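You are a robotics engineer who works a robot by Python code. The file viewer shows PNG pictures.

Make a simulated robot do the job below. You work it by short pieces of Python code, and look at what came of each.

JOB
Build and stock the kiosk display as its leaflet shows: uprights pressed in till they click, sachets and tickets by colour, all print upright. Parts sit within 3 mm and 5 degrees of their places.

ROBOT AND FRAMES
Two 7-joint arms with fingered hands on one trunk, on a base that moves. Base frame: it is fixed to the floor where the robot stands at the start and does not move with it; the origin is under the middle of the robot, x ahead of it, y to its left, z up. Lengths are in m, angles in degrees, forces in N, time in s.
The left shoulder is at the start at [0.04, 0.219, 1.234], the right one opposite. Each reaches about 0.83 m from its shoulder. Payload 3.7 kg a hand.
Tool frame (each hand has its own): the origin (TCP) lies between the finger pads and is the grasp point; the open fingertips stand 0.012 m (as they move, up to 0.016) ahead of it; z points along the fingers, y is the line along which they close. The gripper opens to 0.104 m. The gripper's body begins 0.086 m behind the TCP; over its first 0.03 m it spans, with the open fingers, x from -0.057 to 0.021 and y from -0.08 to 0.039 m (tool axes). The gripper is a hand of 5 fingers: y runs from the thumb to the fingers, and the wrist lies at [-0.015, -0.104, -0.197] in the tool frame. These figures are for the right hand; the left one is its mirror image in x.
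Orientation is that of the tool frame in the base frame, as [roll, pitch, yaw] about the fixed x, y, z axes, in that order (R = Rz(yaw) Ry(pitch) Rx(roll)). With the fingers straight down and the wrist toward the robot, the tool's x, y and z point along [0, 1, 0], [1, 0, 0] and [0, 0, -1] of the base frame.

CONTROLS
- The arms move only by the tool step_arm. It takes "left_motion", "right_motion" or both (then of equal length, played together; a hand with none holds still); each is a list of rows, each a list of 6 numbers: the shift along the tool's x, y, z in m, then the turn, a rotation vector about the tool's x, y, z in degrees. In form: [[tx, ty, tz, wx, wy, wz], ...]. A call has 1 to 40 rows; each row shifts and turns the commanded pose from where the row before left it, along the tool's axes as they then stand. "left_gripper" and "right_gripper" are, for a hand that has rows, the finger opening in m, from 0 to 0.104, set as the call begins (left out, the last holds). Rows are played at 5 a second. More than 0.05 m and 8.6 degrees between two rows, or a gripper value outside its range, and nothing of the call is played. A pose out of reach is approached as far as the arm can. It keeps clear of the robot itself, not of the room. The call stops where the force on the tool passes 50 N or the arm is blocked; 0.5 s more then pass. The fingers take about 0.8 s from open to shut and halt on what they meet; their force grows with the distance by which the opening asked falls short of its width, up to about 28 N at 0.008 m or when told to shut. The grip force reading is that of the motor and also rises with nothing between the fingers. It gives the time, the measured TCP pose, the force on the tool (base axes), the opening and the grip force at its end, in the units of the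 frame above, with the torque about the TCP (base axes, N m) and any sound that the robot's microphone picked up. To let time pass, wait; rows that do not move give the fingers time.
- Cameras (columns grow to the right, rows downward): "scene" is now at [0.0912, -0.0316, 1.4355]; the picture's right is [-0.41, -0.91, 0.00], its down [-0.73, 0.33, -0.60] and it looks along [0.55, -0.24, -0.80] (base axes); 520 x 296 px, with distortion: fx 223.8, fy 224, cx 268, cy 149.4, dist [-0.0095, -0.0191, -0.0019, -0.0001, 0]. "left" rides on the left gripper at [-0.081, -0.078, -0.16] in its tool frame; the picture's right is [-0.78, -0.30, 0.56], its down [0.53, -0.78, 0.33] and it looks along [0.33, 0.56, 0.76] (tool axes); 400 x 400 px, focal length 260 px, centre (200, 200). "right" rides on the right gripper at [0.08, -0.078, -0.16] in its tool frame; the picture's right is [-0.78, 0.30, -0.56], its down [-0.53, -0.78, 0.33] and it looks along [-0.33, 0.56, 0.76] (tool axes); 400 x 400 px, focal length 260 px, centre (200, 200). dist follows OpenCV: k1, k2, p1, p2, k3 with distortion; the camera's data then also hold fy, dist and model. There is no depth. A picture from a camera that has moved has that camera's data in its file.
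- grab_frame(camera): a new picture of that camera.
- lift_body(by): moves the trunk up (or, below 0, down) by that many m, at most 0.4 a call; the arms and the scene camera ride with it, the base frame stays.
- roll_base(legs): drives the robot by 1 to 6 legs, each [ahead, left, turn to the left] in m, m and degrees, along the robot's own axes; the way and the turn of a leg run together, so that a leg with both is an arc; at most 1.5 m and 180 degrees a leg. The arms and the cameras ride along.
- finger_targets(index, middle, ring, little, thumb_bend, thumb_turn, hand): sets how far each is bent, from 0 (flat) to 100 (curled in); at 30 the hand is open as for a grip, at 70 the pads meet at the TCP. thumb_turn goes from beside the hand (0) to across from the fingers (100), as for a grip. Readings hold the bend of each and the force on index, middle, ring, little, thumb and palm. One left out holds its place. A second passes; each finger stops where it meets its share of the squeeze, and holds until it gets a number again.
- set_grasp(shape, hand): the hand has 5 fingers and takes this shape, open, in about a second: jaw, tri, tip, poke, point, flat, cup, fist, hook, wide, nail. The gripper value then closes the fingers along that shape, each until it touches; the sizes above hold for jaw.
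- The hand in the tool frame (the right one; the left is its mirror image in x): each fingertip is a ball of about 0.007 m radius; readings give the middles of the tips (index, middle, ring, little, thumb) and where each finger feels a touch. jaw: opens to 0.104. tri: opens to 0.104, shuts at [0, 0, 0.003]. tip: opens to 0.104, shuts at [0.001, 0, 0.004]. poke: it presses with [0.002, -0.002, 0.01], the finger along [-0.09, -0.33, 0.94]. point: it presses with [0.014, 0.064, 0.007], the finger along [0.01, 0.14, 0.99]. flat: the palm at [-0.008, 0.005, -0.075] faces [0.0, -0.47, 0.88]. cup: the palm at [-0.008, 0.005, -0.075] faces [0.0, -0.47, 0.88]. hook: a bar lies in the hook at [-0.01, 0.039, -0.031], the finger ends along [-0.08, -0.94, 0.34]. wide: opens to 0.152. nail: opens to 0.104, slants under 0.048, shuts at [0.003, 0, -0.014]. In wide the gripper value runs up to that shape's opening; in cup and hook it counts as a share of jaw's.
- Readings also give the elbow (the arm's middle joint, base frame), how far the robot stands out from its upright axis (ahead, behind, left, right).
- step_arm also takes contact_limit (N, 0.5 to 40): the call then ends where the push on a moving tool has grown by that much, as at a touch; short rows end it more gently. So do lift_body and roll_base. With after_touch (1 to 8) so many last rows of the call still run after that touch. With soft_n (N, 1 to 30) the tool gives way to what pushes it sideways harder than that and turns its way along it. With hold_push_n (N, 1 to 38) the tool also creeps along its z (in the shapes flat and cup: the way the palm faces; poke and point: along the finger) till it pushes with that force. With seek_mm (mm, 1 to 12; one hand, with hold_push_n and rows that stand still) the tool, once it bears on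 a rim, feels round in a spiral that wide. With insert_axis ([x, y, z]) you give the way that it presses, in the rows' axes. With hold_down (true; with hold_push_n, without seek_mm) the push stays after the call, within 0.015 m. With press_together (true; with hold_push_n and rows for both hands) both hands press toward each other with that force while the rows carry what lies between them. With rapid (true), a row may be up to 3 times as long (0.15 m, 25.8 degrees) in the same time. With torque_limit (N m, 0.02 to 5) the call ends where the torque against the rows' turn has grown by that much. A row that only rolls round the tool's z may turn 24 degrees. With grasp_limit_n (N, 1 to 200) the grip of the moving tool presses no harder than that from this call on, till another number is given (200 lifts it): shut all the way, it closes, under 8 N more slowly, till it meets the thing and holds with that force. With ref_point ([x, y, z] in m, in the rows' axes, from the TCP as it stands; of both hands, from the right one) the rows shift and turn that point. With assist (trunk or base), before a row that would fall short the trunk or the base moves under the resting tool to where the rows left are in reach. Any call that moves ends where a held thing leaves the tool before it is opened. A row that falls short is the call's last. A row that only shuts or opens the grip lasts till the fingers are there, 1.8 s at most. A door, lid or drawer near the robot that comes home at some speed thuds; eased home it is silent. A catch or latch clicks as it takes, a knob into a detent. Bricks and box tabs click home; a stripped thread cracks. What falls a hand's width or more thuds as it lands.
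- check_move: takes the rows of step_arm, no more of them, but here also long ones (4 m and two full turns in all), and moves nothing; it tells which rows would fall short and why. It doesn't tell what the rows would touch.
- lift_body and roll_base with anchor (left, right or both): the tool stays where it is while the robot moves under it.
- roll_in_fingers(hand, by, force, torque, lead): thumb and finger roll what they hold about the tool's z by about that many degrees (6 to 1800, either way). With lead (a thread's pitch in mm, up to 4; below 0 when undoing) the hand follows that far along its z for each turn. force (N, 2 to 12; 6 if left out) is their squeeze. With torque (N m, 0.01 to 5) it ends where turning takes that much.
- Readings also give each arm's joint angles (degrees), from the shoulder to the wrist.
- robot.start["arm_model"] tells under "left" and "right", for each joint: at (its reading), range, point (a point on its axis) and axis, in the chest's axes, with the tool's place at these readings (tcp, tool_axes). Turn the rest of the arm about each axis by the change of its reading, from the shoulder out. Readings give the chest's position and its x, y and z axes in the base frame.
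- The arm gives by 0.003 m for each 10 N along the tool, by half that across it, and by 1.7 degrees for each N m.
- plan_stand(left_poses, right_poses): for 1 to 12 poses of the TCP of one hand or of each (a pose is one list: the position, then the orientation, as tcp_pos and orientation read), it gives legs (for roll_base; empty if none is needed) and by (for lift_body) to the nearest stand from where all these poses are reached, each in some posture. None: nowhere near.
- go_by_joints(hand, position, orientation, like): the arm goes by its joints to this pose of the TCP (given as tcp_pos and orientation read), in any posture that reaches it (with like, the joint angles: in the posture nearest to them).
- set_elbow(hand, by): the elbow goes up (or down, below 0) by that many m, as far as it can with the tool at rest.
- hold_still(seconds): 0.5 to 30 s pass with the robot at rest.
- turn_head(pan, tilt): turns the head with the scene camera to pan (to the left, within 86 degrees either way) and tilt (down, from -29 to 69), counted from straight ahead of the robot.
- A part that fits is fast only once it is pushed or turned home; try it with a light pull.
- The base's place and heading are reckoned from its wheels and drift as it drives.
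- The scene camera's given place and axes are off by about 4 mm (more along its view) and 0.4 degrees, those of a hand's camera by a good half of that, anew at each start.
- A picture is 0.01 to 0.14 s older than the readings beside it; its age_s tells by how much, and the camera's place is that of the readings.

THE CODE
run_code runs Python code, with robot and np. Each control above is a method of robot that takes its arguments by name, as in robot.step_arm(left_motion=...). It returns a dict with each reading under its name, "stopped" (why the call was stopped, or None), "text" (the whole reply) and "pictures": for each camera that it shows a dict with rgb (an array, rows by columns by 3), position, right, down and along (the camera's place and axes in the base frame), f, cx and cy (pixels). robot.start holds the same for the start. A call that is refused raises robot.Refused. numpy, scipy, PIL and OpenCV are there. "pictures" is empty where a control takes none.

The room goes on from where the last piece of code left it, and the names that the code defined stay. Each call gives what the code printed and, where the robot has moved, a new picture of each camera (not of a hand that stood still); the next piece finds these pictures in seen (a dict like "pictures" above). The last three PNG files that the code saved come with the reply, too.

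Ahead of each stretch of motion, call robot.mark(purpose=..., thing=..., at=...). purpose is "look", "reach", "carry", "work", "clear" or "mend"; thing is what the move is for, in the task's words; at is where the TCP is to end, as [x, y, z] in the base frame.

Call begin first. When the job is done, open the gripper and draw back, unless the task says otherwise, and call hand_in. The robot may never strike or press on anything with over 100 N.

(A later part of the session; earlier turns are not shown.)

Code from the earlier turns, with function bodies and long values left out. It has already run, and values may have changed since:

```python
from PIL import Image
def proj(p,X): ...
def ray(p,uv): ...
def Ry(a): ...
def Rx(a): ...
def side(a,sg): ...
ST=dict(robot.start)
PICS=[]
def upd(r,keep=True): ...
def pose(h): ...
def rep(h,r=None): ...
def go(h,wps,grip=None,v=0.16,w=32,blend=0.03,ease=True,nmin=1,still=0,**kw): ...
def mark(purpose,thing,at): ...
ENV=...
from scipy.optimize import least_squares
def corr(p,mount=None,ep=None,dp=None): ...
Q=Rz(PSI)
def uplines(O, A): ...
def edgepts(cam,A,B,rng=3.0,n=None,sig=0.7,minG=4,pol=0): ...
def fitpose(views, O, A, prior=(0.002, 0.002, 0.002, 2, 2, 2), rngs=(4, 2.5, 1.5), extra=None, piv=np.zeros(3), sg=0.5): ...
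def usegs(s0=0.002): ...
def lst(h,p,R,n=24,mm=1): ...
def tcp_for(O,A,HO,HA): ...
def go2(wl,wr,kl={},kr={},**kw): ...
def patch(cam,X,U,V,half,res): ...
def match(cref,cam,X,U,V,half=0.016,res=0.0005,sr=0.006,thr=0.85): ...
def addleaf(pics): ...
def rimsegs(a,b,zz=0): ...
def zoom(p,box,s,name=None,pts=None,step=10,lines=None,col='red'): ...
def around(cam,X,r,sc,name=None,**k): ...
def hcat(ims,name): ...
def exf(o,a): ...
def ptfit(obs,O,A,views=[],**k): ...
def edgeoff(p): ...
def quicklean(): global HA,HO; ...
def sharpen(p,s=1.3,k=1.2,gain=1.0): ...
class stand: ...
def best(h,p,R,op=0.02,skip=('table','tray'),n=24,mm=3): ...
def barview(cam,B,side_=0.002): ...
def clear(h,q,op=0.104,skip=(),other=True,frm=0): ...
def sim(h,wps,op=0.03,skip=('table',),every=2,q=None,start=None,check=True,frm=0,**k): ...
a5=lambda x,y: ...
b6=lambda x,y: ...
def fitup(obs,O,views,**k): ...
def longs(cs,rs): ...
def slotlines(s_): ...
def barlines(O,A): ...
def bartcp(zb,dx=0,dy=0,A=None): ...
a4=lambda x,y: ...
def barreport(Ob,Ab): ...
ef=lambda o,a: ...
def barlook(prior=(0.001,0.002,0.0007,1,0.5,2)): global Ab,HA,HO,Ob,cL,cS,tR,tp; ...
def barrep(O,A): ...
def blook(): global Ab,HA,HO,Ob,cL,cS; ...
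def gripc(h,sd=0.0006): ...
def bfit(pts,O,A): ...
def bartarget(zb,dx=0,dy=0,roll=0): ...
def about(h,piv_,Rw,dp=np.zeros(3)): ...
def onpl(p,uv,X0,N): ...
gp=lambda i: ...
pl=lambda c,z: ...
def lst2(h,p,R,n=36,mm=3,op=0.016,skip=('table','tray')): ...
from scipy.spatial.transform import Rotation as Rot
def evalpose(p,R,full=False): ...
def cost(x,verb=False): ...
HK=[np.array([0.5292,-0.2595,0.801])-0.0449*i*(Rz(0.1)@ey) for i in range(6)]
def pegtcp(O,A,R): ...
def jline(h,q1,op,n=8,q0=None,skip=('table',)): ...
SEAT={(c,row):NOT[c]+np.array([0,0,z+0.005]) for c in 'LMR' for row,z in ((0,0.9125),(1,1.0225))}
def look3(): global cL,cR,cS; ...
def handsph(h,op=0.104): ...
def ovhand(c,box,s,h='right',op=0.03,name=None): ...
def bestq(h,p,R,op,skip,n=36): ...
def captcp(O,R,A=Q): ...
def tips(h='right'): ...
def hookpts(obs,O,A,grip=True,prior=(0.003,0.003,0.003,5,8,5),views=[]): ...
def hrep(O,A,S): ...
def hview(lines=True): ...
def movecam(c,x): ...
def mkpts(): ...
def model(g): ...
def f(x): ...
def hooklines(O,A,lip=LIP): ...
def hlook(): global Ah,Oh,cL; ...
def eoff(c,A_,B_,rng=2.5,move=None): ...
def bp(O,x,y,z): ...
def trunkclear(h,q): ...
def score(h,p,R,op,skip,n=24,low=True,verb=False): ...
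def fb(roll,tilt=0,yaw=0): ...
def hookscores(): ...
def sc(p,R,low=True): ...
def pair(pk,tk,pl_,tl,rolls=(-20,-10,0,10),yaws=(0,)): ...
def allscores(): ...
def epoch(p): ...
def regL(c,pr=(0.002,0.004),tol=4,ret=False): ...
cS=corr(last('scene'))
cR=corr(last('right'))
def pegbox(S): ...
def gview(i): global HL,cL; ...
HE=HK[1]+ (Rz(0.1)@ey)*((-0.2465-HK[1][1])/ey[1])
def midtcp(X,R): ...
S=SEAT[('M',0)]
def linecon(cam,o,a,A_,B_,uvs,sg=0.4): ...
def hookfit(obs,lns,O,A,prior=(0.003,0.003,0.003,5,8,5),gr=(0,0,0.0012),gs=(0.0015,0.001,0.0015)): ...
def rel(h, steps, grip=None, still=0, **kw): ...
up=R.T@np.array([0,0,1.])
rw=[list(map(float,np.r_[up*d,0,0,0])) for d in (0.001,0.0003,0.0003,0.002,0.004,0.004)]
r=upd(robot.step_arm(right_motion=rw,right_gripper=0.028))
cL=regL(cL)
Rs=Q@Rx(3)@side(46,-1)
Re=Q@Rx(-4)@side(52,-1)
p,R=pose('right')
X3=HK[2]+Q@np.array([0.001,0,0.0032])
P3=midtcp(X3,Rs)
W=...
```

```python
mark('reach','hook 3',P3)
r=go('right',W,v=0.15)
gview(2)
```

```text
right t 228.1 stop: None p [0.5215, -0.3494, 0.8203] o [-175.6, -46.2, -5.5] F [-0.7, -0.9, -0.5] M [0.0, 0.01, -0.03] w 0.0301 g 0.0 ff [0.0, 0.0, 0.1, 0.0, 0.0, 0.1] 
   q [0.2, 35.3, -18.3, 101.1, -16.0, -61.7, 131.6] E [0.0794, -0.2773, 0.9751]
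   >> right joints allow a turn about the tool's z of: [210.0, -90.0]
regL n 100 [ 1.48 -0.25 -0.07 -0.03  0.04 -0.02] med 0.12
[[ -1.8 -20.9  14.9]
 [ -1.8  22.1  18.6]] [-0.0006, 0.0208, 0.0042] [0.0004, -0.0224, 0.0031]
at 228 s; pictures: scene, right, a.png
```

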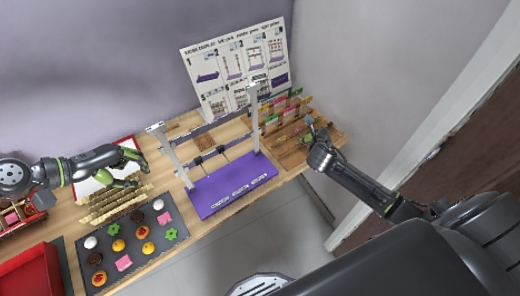

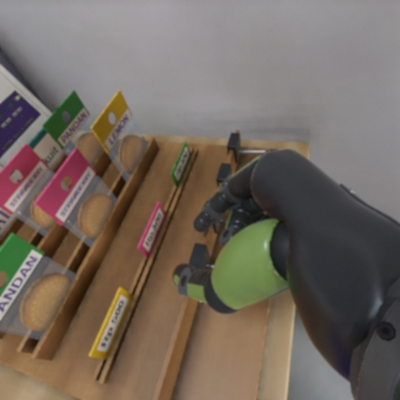

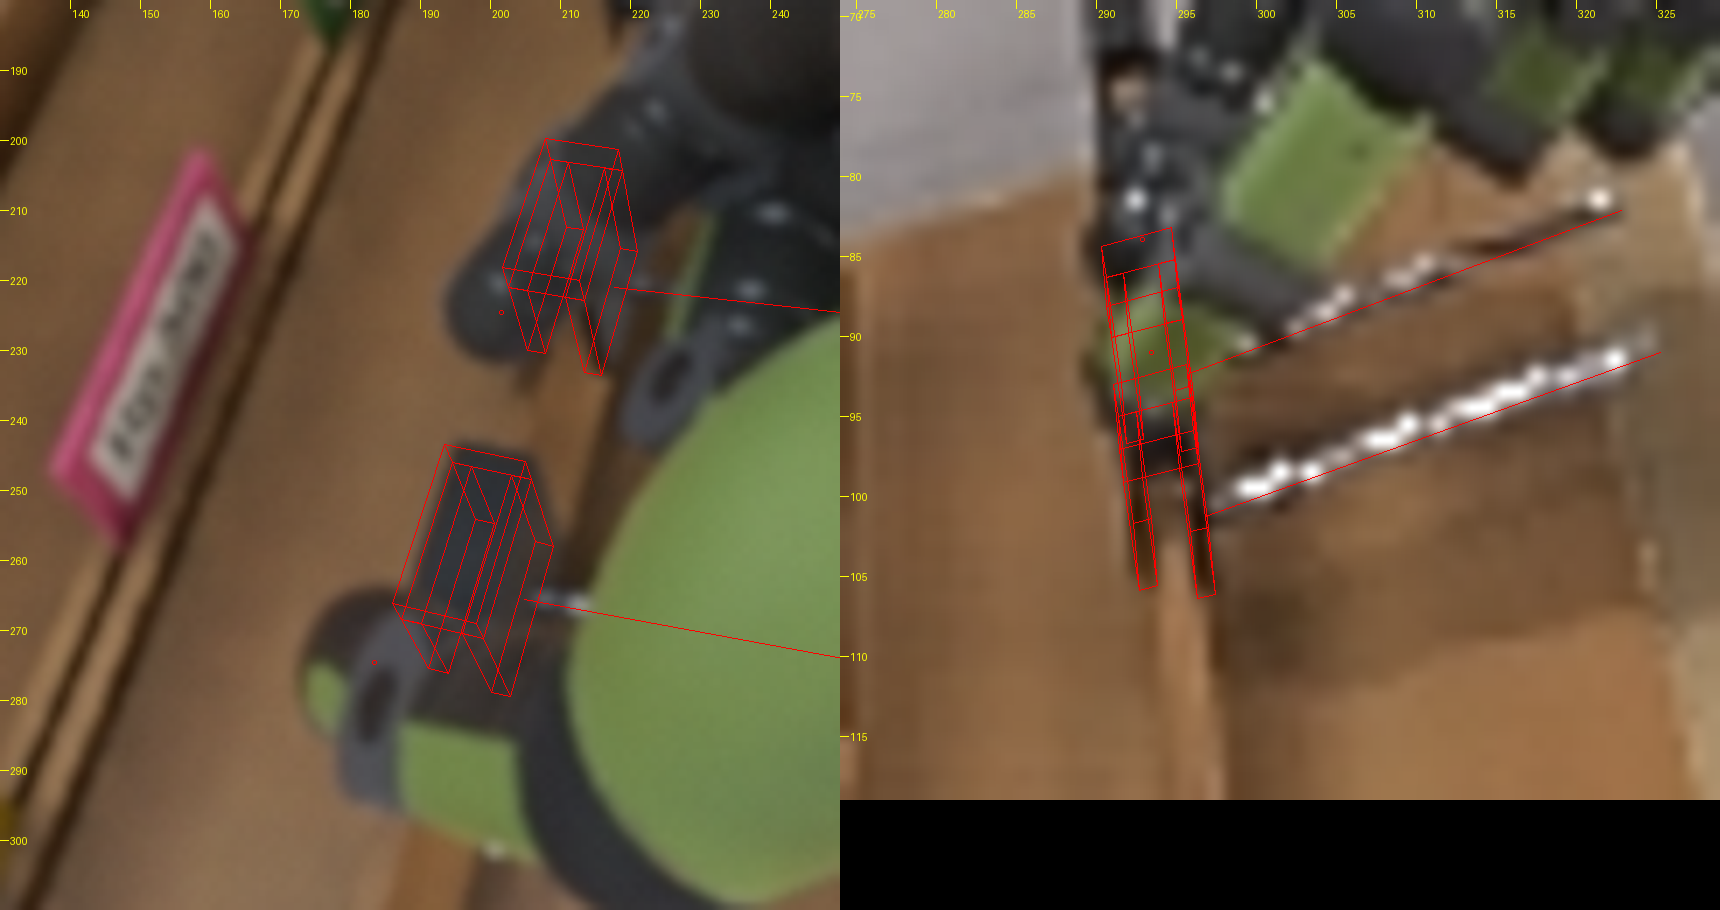

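```python
r=rel('right',[[2.5,0,-4],[2.5,0,-12.3]],v=0.02,contact_limit=2.5)
print(ST['right_touch']); gview(2)
```

```text
right t 229.7 stop: None p [0.5261, -0.3497, 0.8087] o [-175.6, -46.2, -5.5] F [0.7, -0.3, -0.8] M [0.01, -0.01, 0.0] w 0.0301 g 0.0 ff [0.1, 0.0, 0.0, 0.1, 0.0, 0.1] 
   q [1.2, 34.7, -19.8, 98.2, -17.2, -60.1, 133.2] E [0.0869, -0.275, 0.9723]
   >> right joints allow a turn about the tool's z of: [210.0, -90.0]
[[0.0004, 0.0096, 0.0049], None, None, None, [-0.0011, -0.0157, 0.005]]
regL n 101 [ 1.51 -0.27 -0.06 -0.02  0.04 -0.01] med 0.14
[[  2.8 -21.1   3.3]
 [  2.8  22.    7. ]] [-0.0006, 0.0208, 0.0042] [0.0004, -0.0224, 0.0031]
at 230 s; pictures: scene, right, a.png
```

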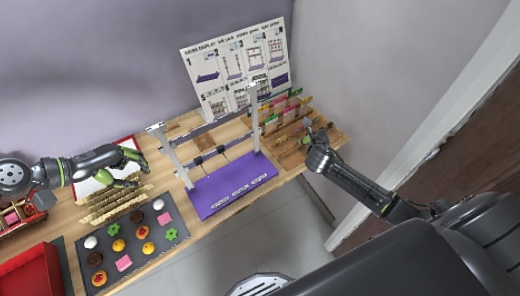

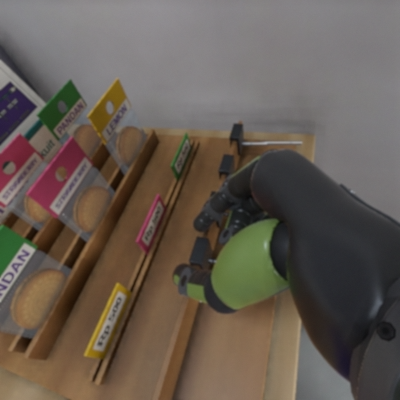

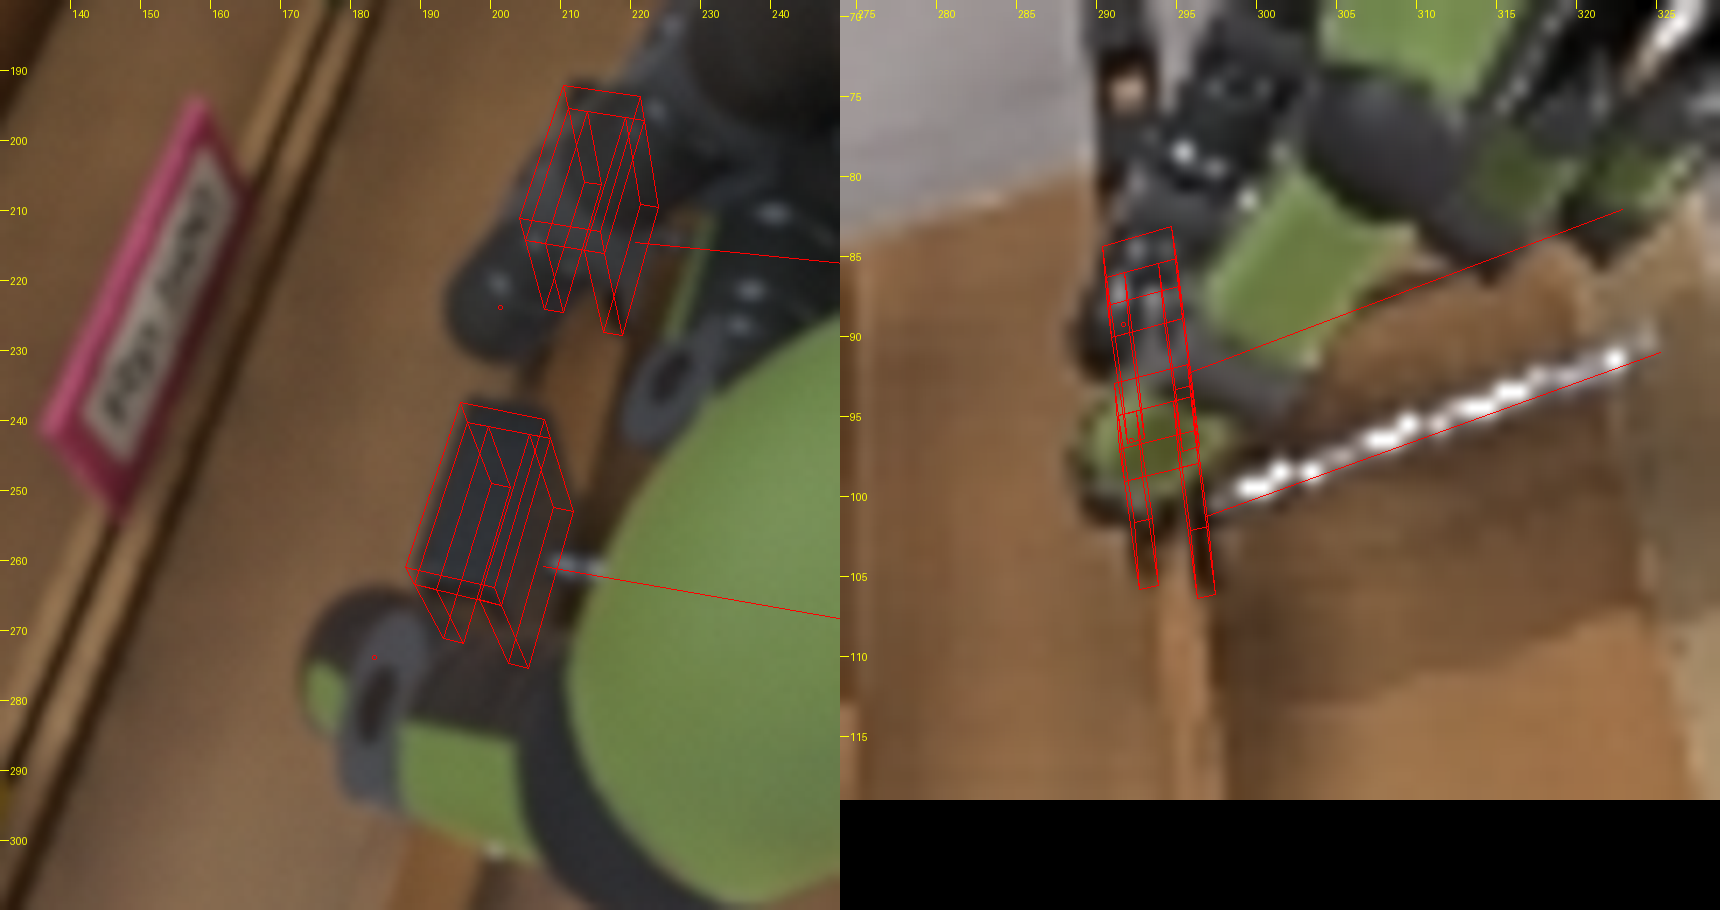

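```python
p,R=pose('right'); ti=np.array(ST['right_fingertips'][0]); I0=p+R@ti
Rm=Q@Rx(3)@side(52,-1)
def atI(d,Rn): return (I0+Q@np.array(d)/1e3-Rn@ti,Rn)
W=[atI([-1,3,-0.6],R),atI([-1.2,95,-0.6],Rm),atI([-1.2,101,-0.6],Re)]
mark('work','hook 3 along its rail',W[-1][0])
r=go('right',W,v=0.025,w=20,blend=0.003,contact_limit=4)
HK[2]=HE.copy(); print(ST['right_touch']); gview(2)
```

```text
right t 235.4 stop: None p [0.5277, -0.2492, 0.8054] o [173.5, -51.7, 2.9] F [0.0, 0.0, -0.6] M [-0.01, 0.0, 0.01] w 0.0301 g 0.0 ff [0.0, 0.0, 0.1, 0.0, 0.0, 0.0] 
   q [-1.7, 22.4, -28.2, 100.1, -43.1, -65.9, 141.6] E [0.0843, -0.2096, 0.9387]
   >> right joints allow a turn about the tool's z of: [130.0, -210.0]
[[0.0004, 0.0096, 0.0049], None, None, None, [-0.0011, -0.0157, 0.005]]
regL n 102 [ 1.62 -0.11 -0.16 -0.05  0.06 -0.02] med 0.12
[[  1.1 -23.7   2.8]
 [  0.8  19.5   1.2]] [-0.0006, 0.0208, 0.0042] [0.0004, -0.0224, 0.0031]
at 235 s; pictures: scene, right, a.png
```

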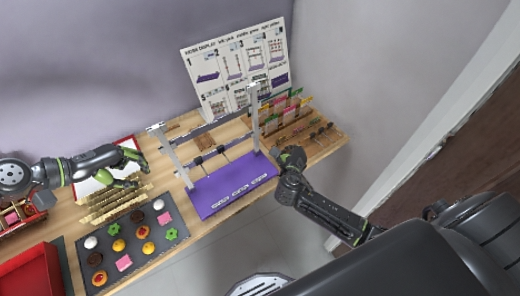

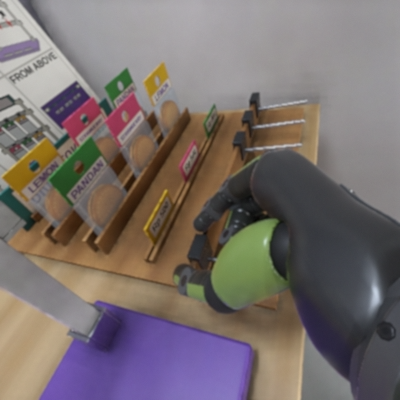

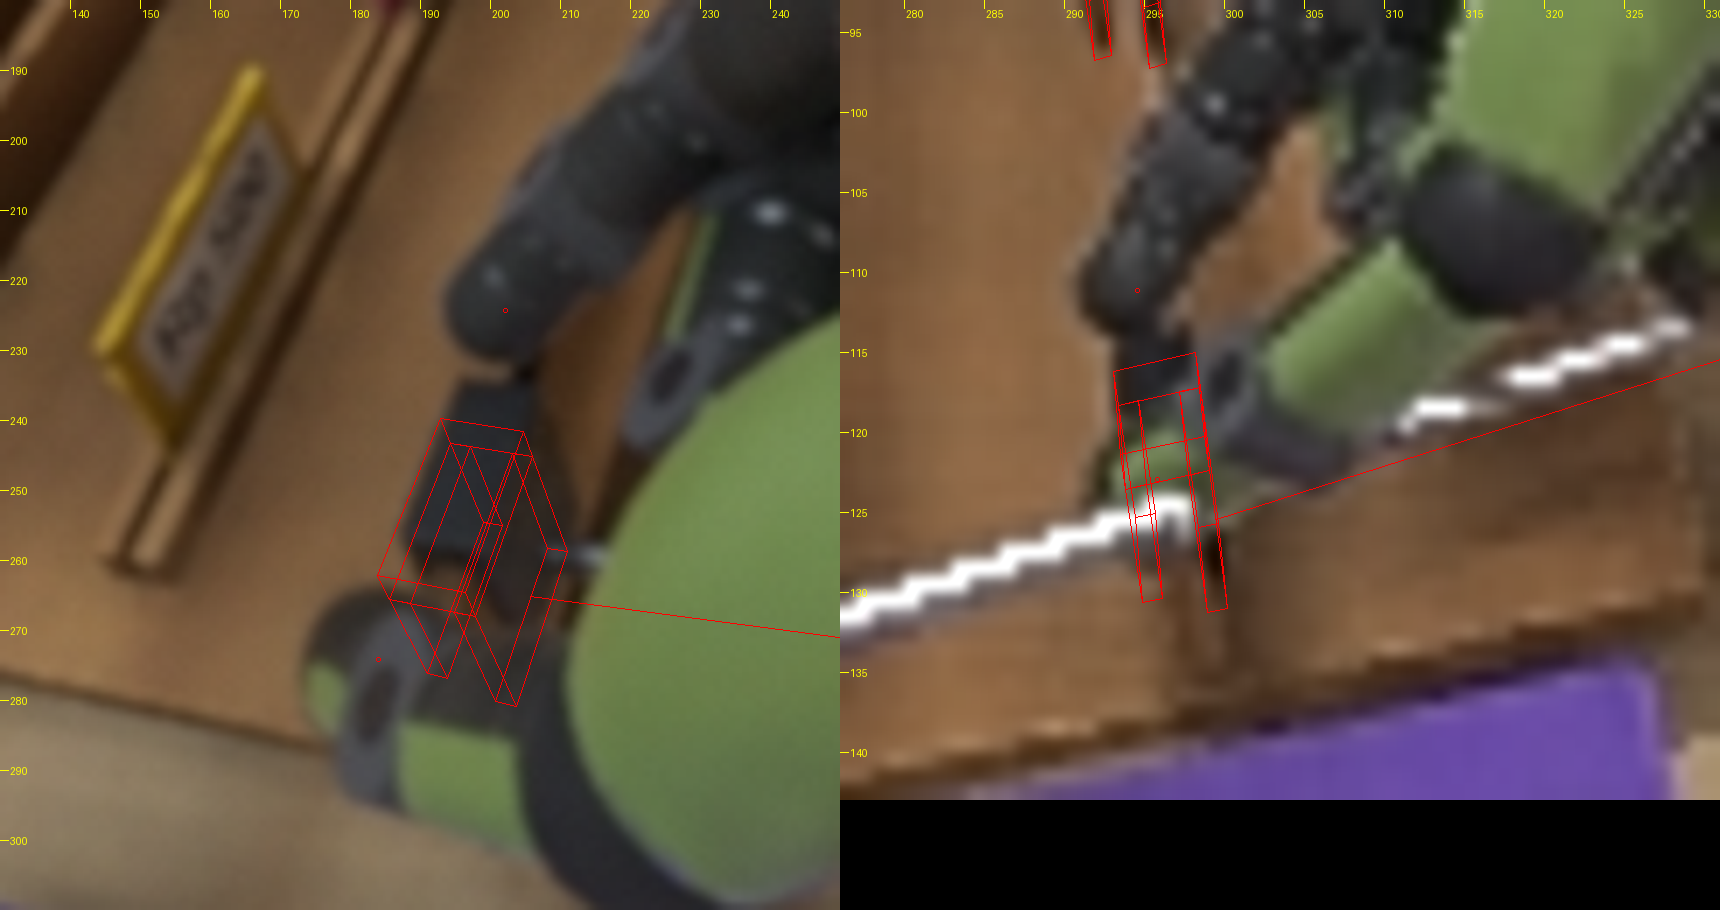

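```python
ref=[p_ for p_ in PICS if p_['cam']=='right' and abs(p_['t']-211.9)<0.05][-1]
import cv2
def regpair(c0,c1,zpl=0.775,mask=None):
    g0=cv2.cvtColor(c0['rgb'],cv2.COLOR_RGB2GRAY); g1=cv2.cvtColor(c1['rgb'],cv2.COLOR_RGB2GRAY)
    P=cv2.goodFeaturesToTrack(g0,200,0.02,6,mask=mask); N,st,e=cv2.calcOpticalFlowPyrLK(g0,g1,P,None,winSize=(15,15),maxLevel=2)
    P=P[st[:,0]==1,0]+.5;N=N[st[:,0]==1,0]+.5
    X=np.array([c0['position']+ray(c0,u_)*(zpl-c0['position'][2])/ray(c0,u_)[2] for u_ in P])
    def f(x):
        c=dict(c0); Rw=Rot.from_rotvec(x[3:]).as_matrix(); piv=c0['tcp'][0]
        c['position']=piv+Rw@(c0['position']-piv)+x[:3]
        for k in('right','down','along'): c[k]=Rw@c0[k]
        return np.r_[(proj(c,X)-N).ravel()/0.3,x[3:]/0.004]
    so=least_squares(f,np.zeros(6),loss='soft_l1',x_scale=0.001); print(len(P),'tcp moved',(so.x[:3]@Q*1e3).round(2),np.degrees(so.x[3:]).round(2),np.median(abs(so.fun)).round(2)); return so.x
m=np.zeros((400,400),np.uint8); m[95:140,200:315]=255; m[140:290,90:185]=255; m[290:395,40:170]=255; m[320:395,170:290]=255
x=regpair(corr(ref),cR,0.785,m)
```

```text
108 tcp moved [ 0.36 -2.4   0.73] [-0.17 -0.07  0.15] 0.96
at 235 s; pictures: none, as the robot has not moved
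```

```python
p,R=pose('right')
mark('reach','hook 3',p+Q@np.array([-0.0004,0.002,-0.0008]))
rw=[list(map(float,np.r_[R.T@(Q@np.array([-0.0004,0.0019,-0.0009])),0,0,0]))]+[[0.]*6]*7
r=upd(robot.step_arm(right_motion=rw,right_gripper=0.0,grasp_limit_n=6)); rep('right',r); print(ST['right_mean force'],ST['right_touch'],ST['right_fingertips'])
gview(2); x=regpair(corr(ref),cR,0.785,m)
```

```text
right t 237.4 stop: None p [0.5284, -0.2461, 0.8045] o [173.5, -51.7, 2.9] F [-0.1, 0.3, -0.6] M [-0.04, -0.02, -0.03] w 0.0211 g 6.4 ff [4.7, 0.0, 0.0, 0.1, 4.6, 0.0] 
   q [-1.7, 22.1, -28.4, 99.8, -43.5, -65.9, 141.8] E [0.0868, -0.208, 0.9386]
   >> right joints allow a turn about the tool's z of: [130.0, -210.0]
[0.33, -0.08, 0.28] [[-0.0002, 0.011, 0.0038], None, None, None, [0.0004, -0.0114, 0.0034]] [[-0.0007, 0.0162, 0.0041], [-0.0089, -0.003, -0.0588], [-0.0252, -0.0061, -0.0642], [-0.0356, -0.0055, -0.0702], [-0.0003, -0.0158, 0.0025]]
regL n 101 [ 1.48 -0.19 -0.09 -0.04  0.05 -0.02] med 0.11
[[  1.5 -16.    1.6]
 [  0.5  16.    0.6]] [-0.0007, 0.0162, 0.0041] [-0.0003, -0.0158, 0.0025]
108 tcp moved [ 0.34 -0.21 -0.54] [-0.12  0.01  0.11] 0.81
at 237 s; pictures: scene, right, a.png
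```

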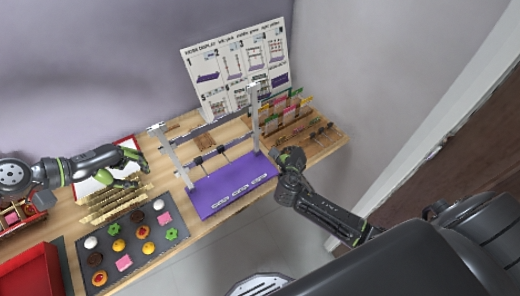

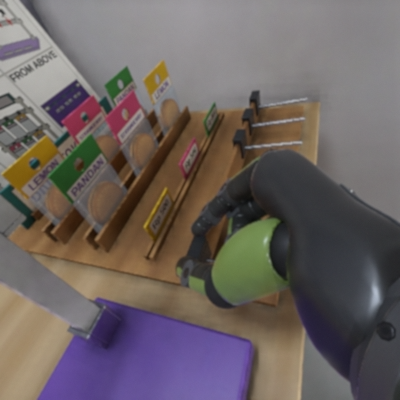

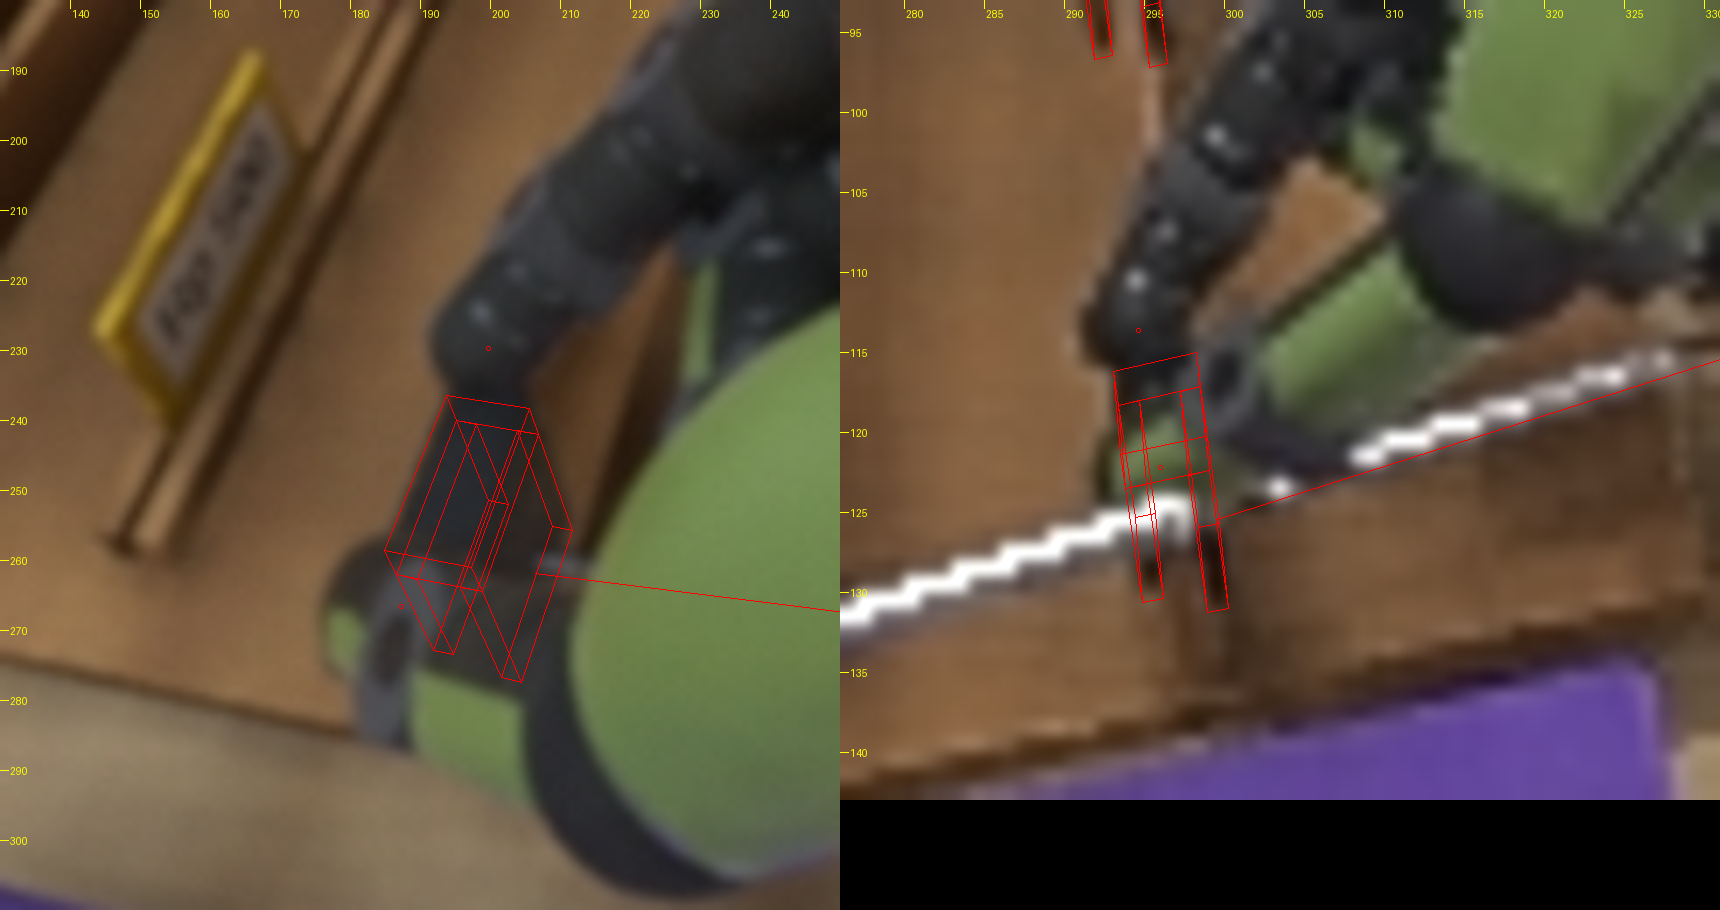

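```python
p,R=pose('right')
pn=np.array([0.5275,-0.2472,0.8038])
HO=R.T@(HE-pn); HA=R.T@(Q@Ry(-2)); print(HO)
S=SEAT[('R',0)]
pM,RM=tcp_for(S+Q@np.array([-0.014,0,0.0205]),Q@Ry(0.5),HO,HA)
mark('carry','hook 3 to the lower right notch',pM)
r=rel('right',[[0,0,10]],v=0.03); print(ST['right_touch'])
p,R=pose('right')
W=[(p+[0,0,0.028],R),(np.array([0.522,-0.235,0.885]),R),(pM+Q@np.array([-0.045,-0.02,0.004]),RM),(pM,RM)]
sim('right',W+[(pM+Q@np.array([0.014,0,-0.014]),RM)],op=0.02,skip=('table','tray','hook1','hook2','tickets','barL'),v=0.1)
gview(2)
```

```text
[-0.0008 -0.001   0.0034]
right t 238.5 stop: None p [0.5298, -0.2476, 0.8139] o [173.5, -51.7, 2.9] F [-0.8, -0.7, 0.3] M [0.01, -0.02, 0.0] w 0.0211 g 5.9 ff [4.3, 0.0, 0.0, 0.0, 4.6, 0.0] 
   q [-1.5, 22.2, -27.9, 101.6, -42.4, -66.9, 139.9] E [0.0876, -0.2098, 0.9389]
   >> right joints allow a turn about the tool's z of: [130.0, -210.0]
[[-0.001, 0.0122, 0.0048], None, None, None, [0.0004, -0.0103, 0.0042]]
15 rows: every row is in reach
   [ 0.53  -0.248  0.814] [ -1  22 -28 101 -42 -67 140] e0.000 E [ 0.09 -0.21  0.94] (0.031, 'dbase:12')
   [ 0.53  -0.248  0.83 ] [ -1  23 -27 104 -41 -69 138] e0.000 E [ 0.09 -0.21  0.94] (0.045, 'dbase:12')
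   [ 0.525 -0.24   0.867] [ -1  23 -27 112 -38 -74 132] e0.000 E [ 0.09 -0.21  0.94] (0.047, 'upR:12')
   [ 0.523 -0.218  0.896] [  0  21 -28 117 -39 -81 127] e0.000 E [ 0.1  -0.2   0.94] (0.045, 'upR:12')
   [ 0.525 -0.186  0.919] [  3  17 -32 120 -41 -87 123] e0.000 E [ 0.12 -0.18  0.93] (0.043, 'upR:0')
   [ 0.531 -0.155  0.939] [  6  12 -35 121 -44 -93 119] e0.000 E [ 0.14 -0.16  0.93] (0.038, 'upR:0')
   [ 0.56  -0.137  0.941] [ 11   8 -36 115 -45 -93 119] e0.000 E [ 0.17 -0.14  0.93] (0.011, 'upR:0')
   [ 0.585 -0.132  0.929] [ 13   6 -36 108 -45 -91 121] e0.000 E [ 0.19 -0.14  0.93] (0.005, 'upR:1')
   [ 0.588 -0.132  0.926] [ 14   6 -36 107 -45 -90 122] e0.000 E [ 0.19 -0.14  0.93] (0.002, 'upR:1')
regL n 98 [ 1.51 -0.2  -0.05 -0.04  0.05 -0.02] med 0.15
[[  3.  -17.5  11. ]
 [  1.7  15.   10.6]] [-0.0007, 0.0162, 0.0041] [0.0, -0.0162, 0.0019]
at 239 s; pictures: scene, right, a.png
```

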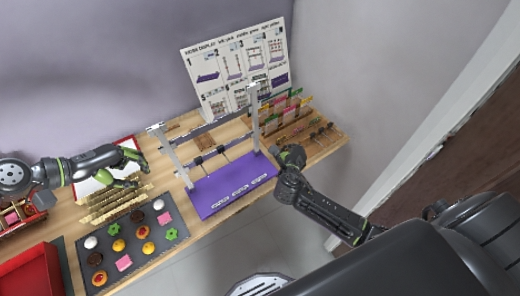

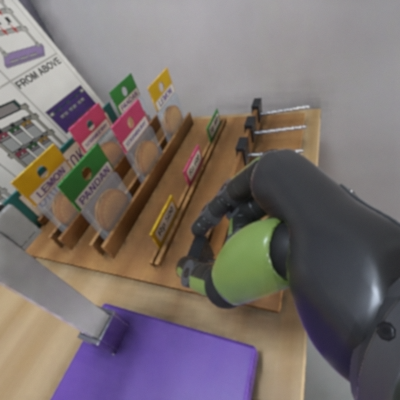

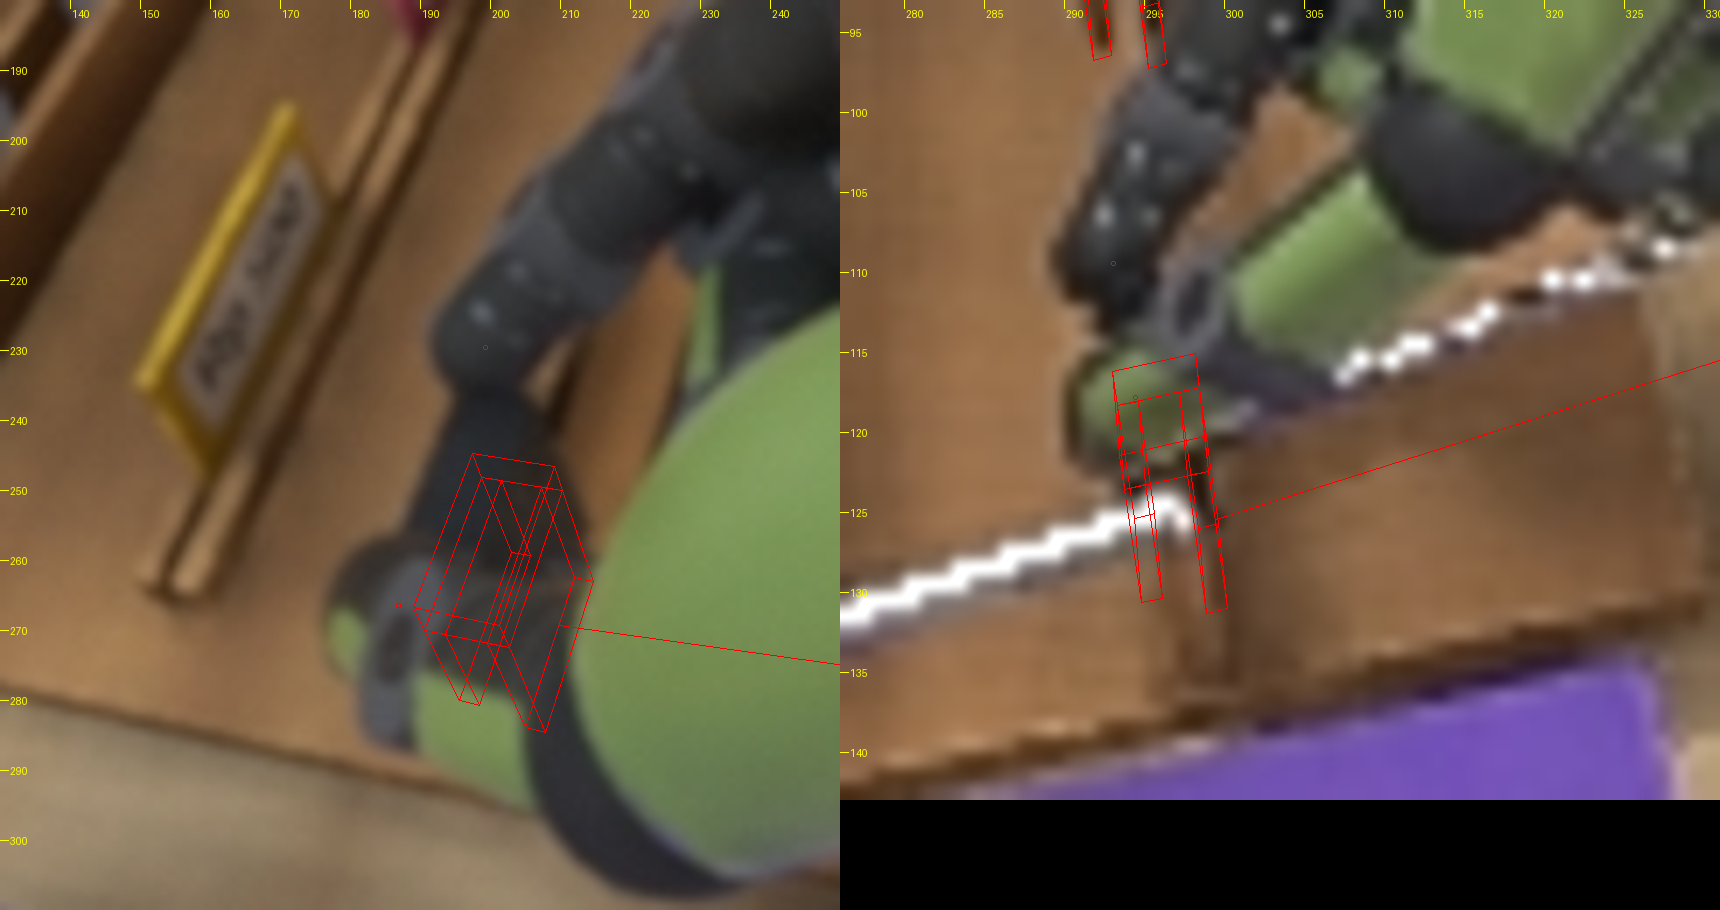

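```python
print(ENV['upR'])
r=go('right',W,v=0.10)
hlook()
```

```text
(array([ 0.5795, -0.2036,  0.7755]), array([ 0.5935, -0.1636,  1.0805]))
right t 240.4 stop: stopped in row 8 (right hand): the held thing left the tool; the commanded pose is now the measured one p [0.5217, -0.2172, 0.8966] o [173.3, -50.9, 3.3] F [-0.3, -0.3, -0.2] M [-0.03, 0.03, 0.0] w 0.0058 g 0.0 ff [0.0, 0.0, 0.0, 0.0, 0.0, 0.1] 
   q [-0.1, 20.5, -28.4, 117.8, -39.3, -80.9, 126.7] E [0.095, -0.2, 0.9365]
   >> right joints allow a turn about the tool's z of: [80.0, -190.0]
   >> stopped in row 8 (right hand): the held thing left the tool; the commanded pose is now the measured one
regL n 103 [ 1.64  0.21 -0.03 -0.09  0.05 -0.05] med 0.14
cap rel [-62.7 -87.7 -22.9] bottom rel [-62.1 -87.8 -47.9] roll,pitch,yaw [-0.2 -1.2  0.2]
[0.0013, 0.0122, 0.0035] [0.0005, -0.0108, 0.0031] [0.0, 0.0, 0.0, 0.0, 0.0, 0.1]
at 242 s; pictures: scene, right, a.png, b.png
```

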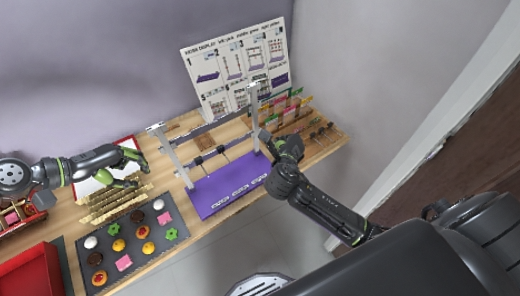

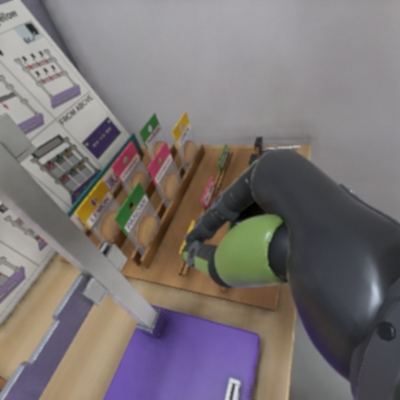

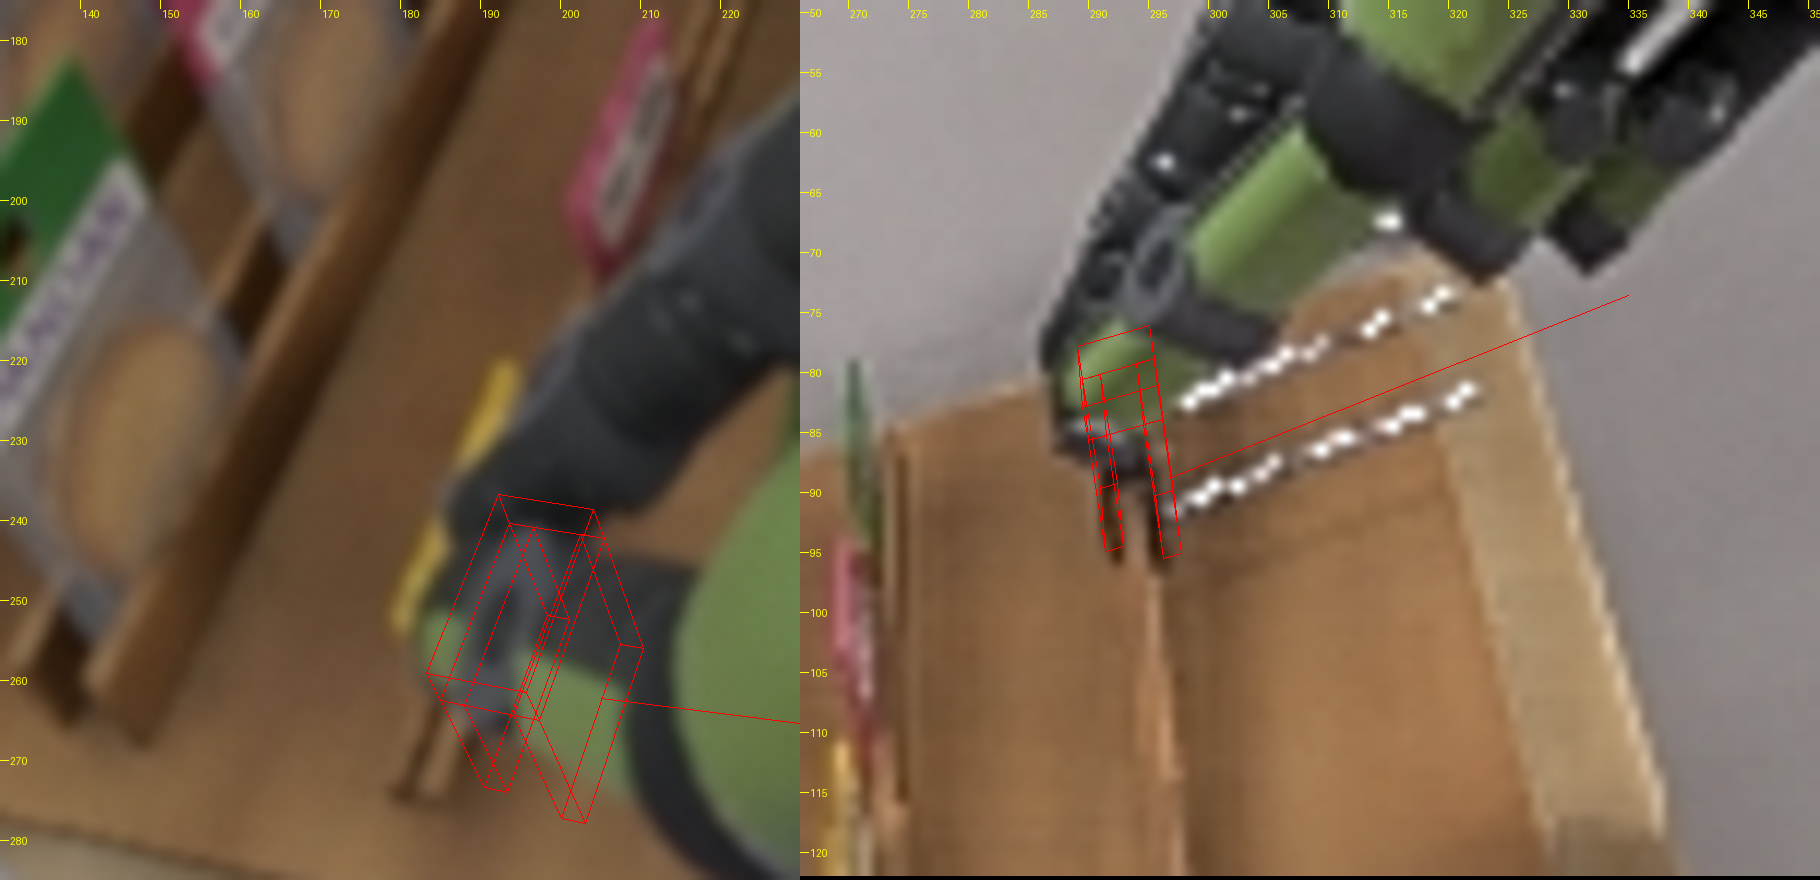

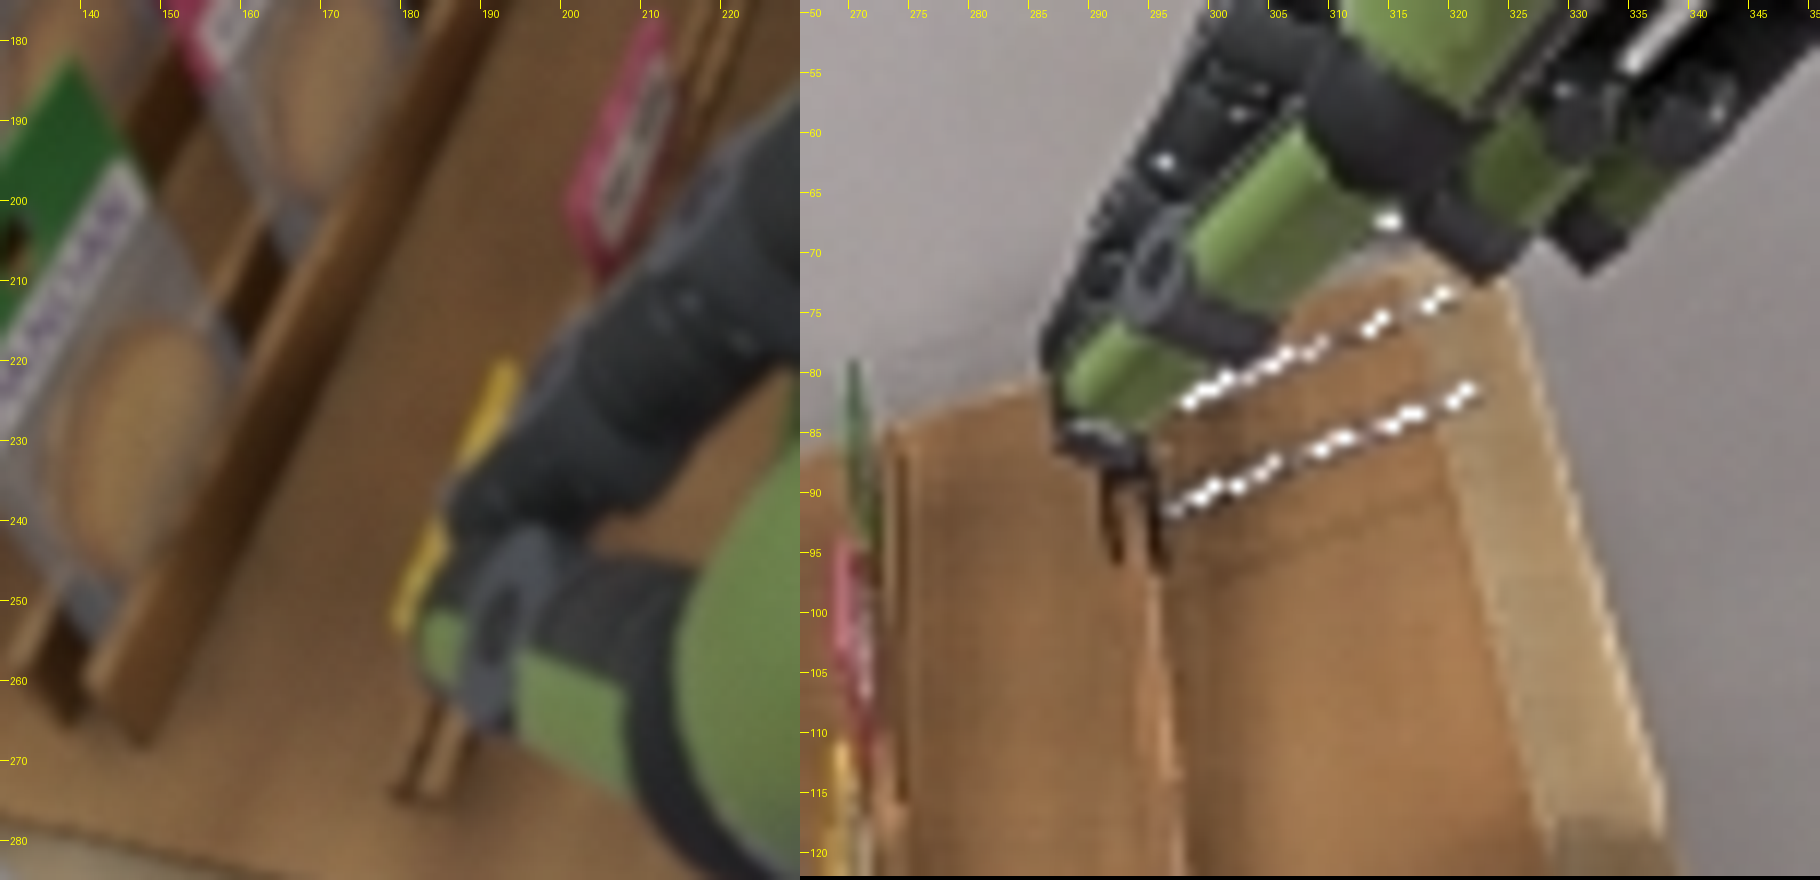

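```python
print(r['text'][:600]); print([l for l in r['text'].split('\n') if 'sound' in l or 'thud' in l])
Image.fromarray(cL['rgb']).resize((1200,1200),Image.BICUBIC).save('a.png')
Image.fromarray(cR['rgb']).resize((1200,1200),Image.BICUBIC).save('b.png')
zoom(cS,(160,60,420,296),6,'c.png',step=20)
```

```text
time_s: 240.4
left_tcp_pos: [0.6023, 0.1555, 0.9564]
left_orientation: [163.3, 15.1, 17.6]
left_contact_force: [-1.2, 0.2, 0.2]
left_ft_torque: [0.0, -0.01, -0.02]
left_width: 0.0241
left_grip_force: 0.1
left_shape: tri
left_bend: [61.0, 61.0, 95.0, 96.0, 60.0, 100.0]
left_finger forces: [0.0, 0.0, 0.0, 0.0, 0.1, 0.1]
left_fingertips: [[-0.0082, 0.0189, 0.0042], [0.0081, 0.0186, 0.004], [0.0253, -0.0072, -0.0558], [0.0372, -0.0085, -0.062], [-0.0002, -0.0202, 0.0028]]
left_joint angles: [71.8, 58.7, -89.7, 99.1, 123.3, -33.4, -38.8]
left_elbow: [0.4285, 0.54, 1.1808]
right_tcp_pos: [0.5217, -0
[]
at 242 s; pictures: a.png, b.png, c.png
```

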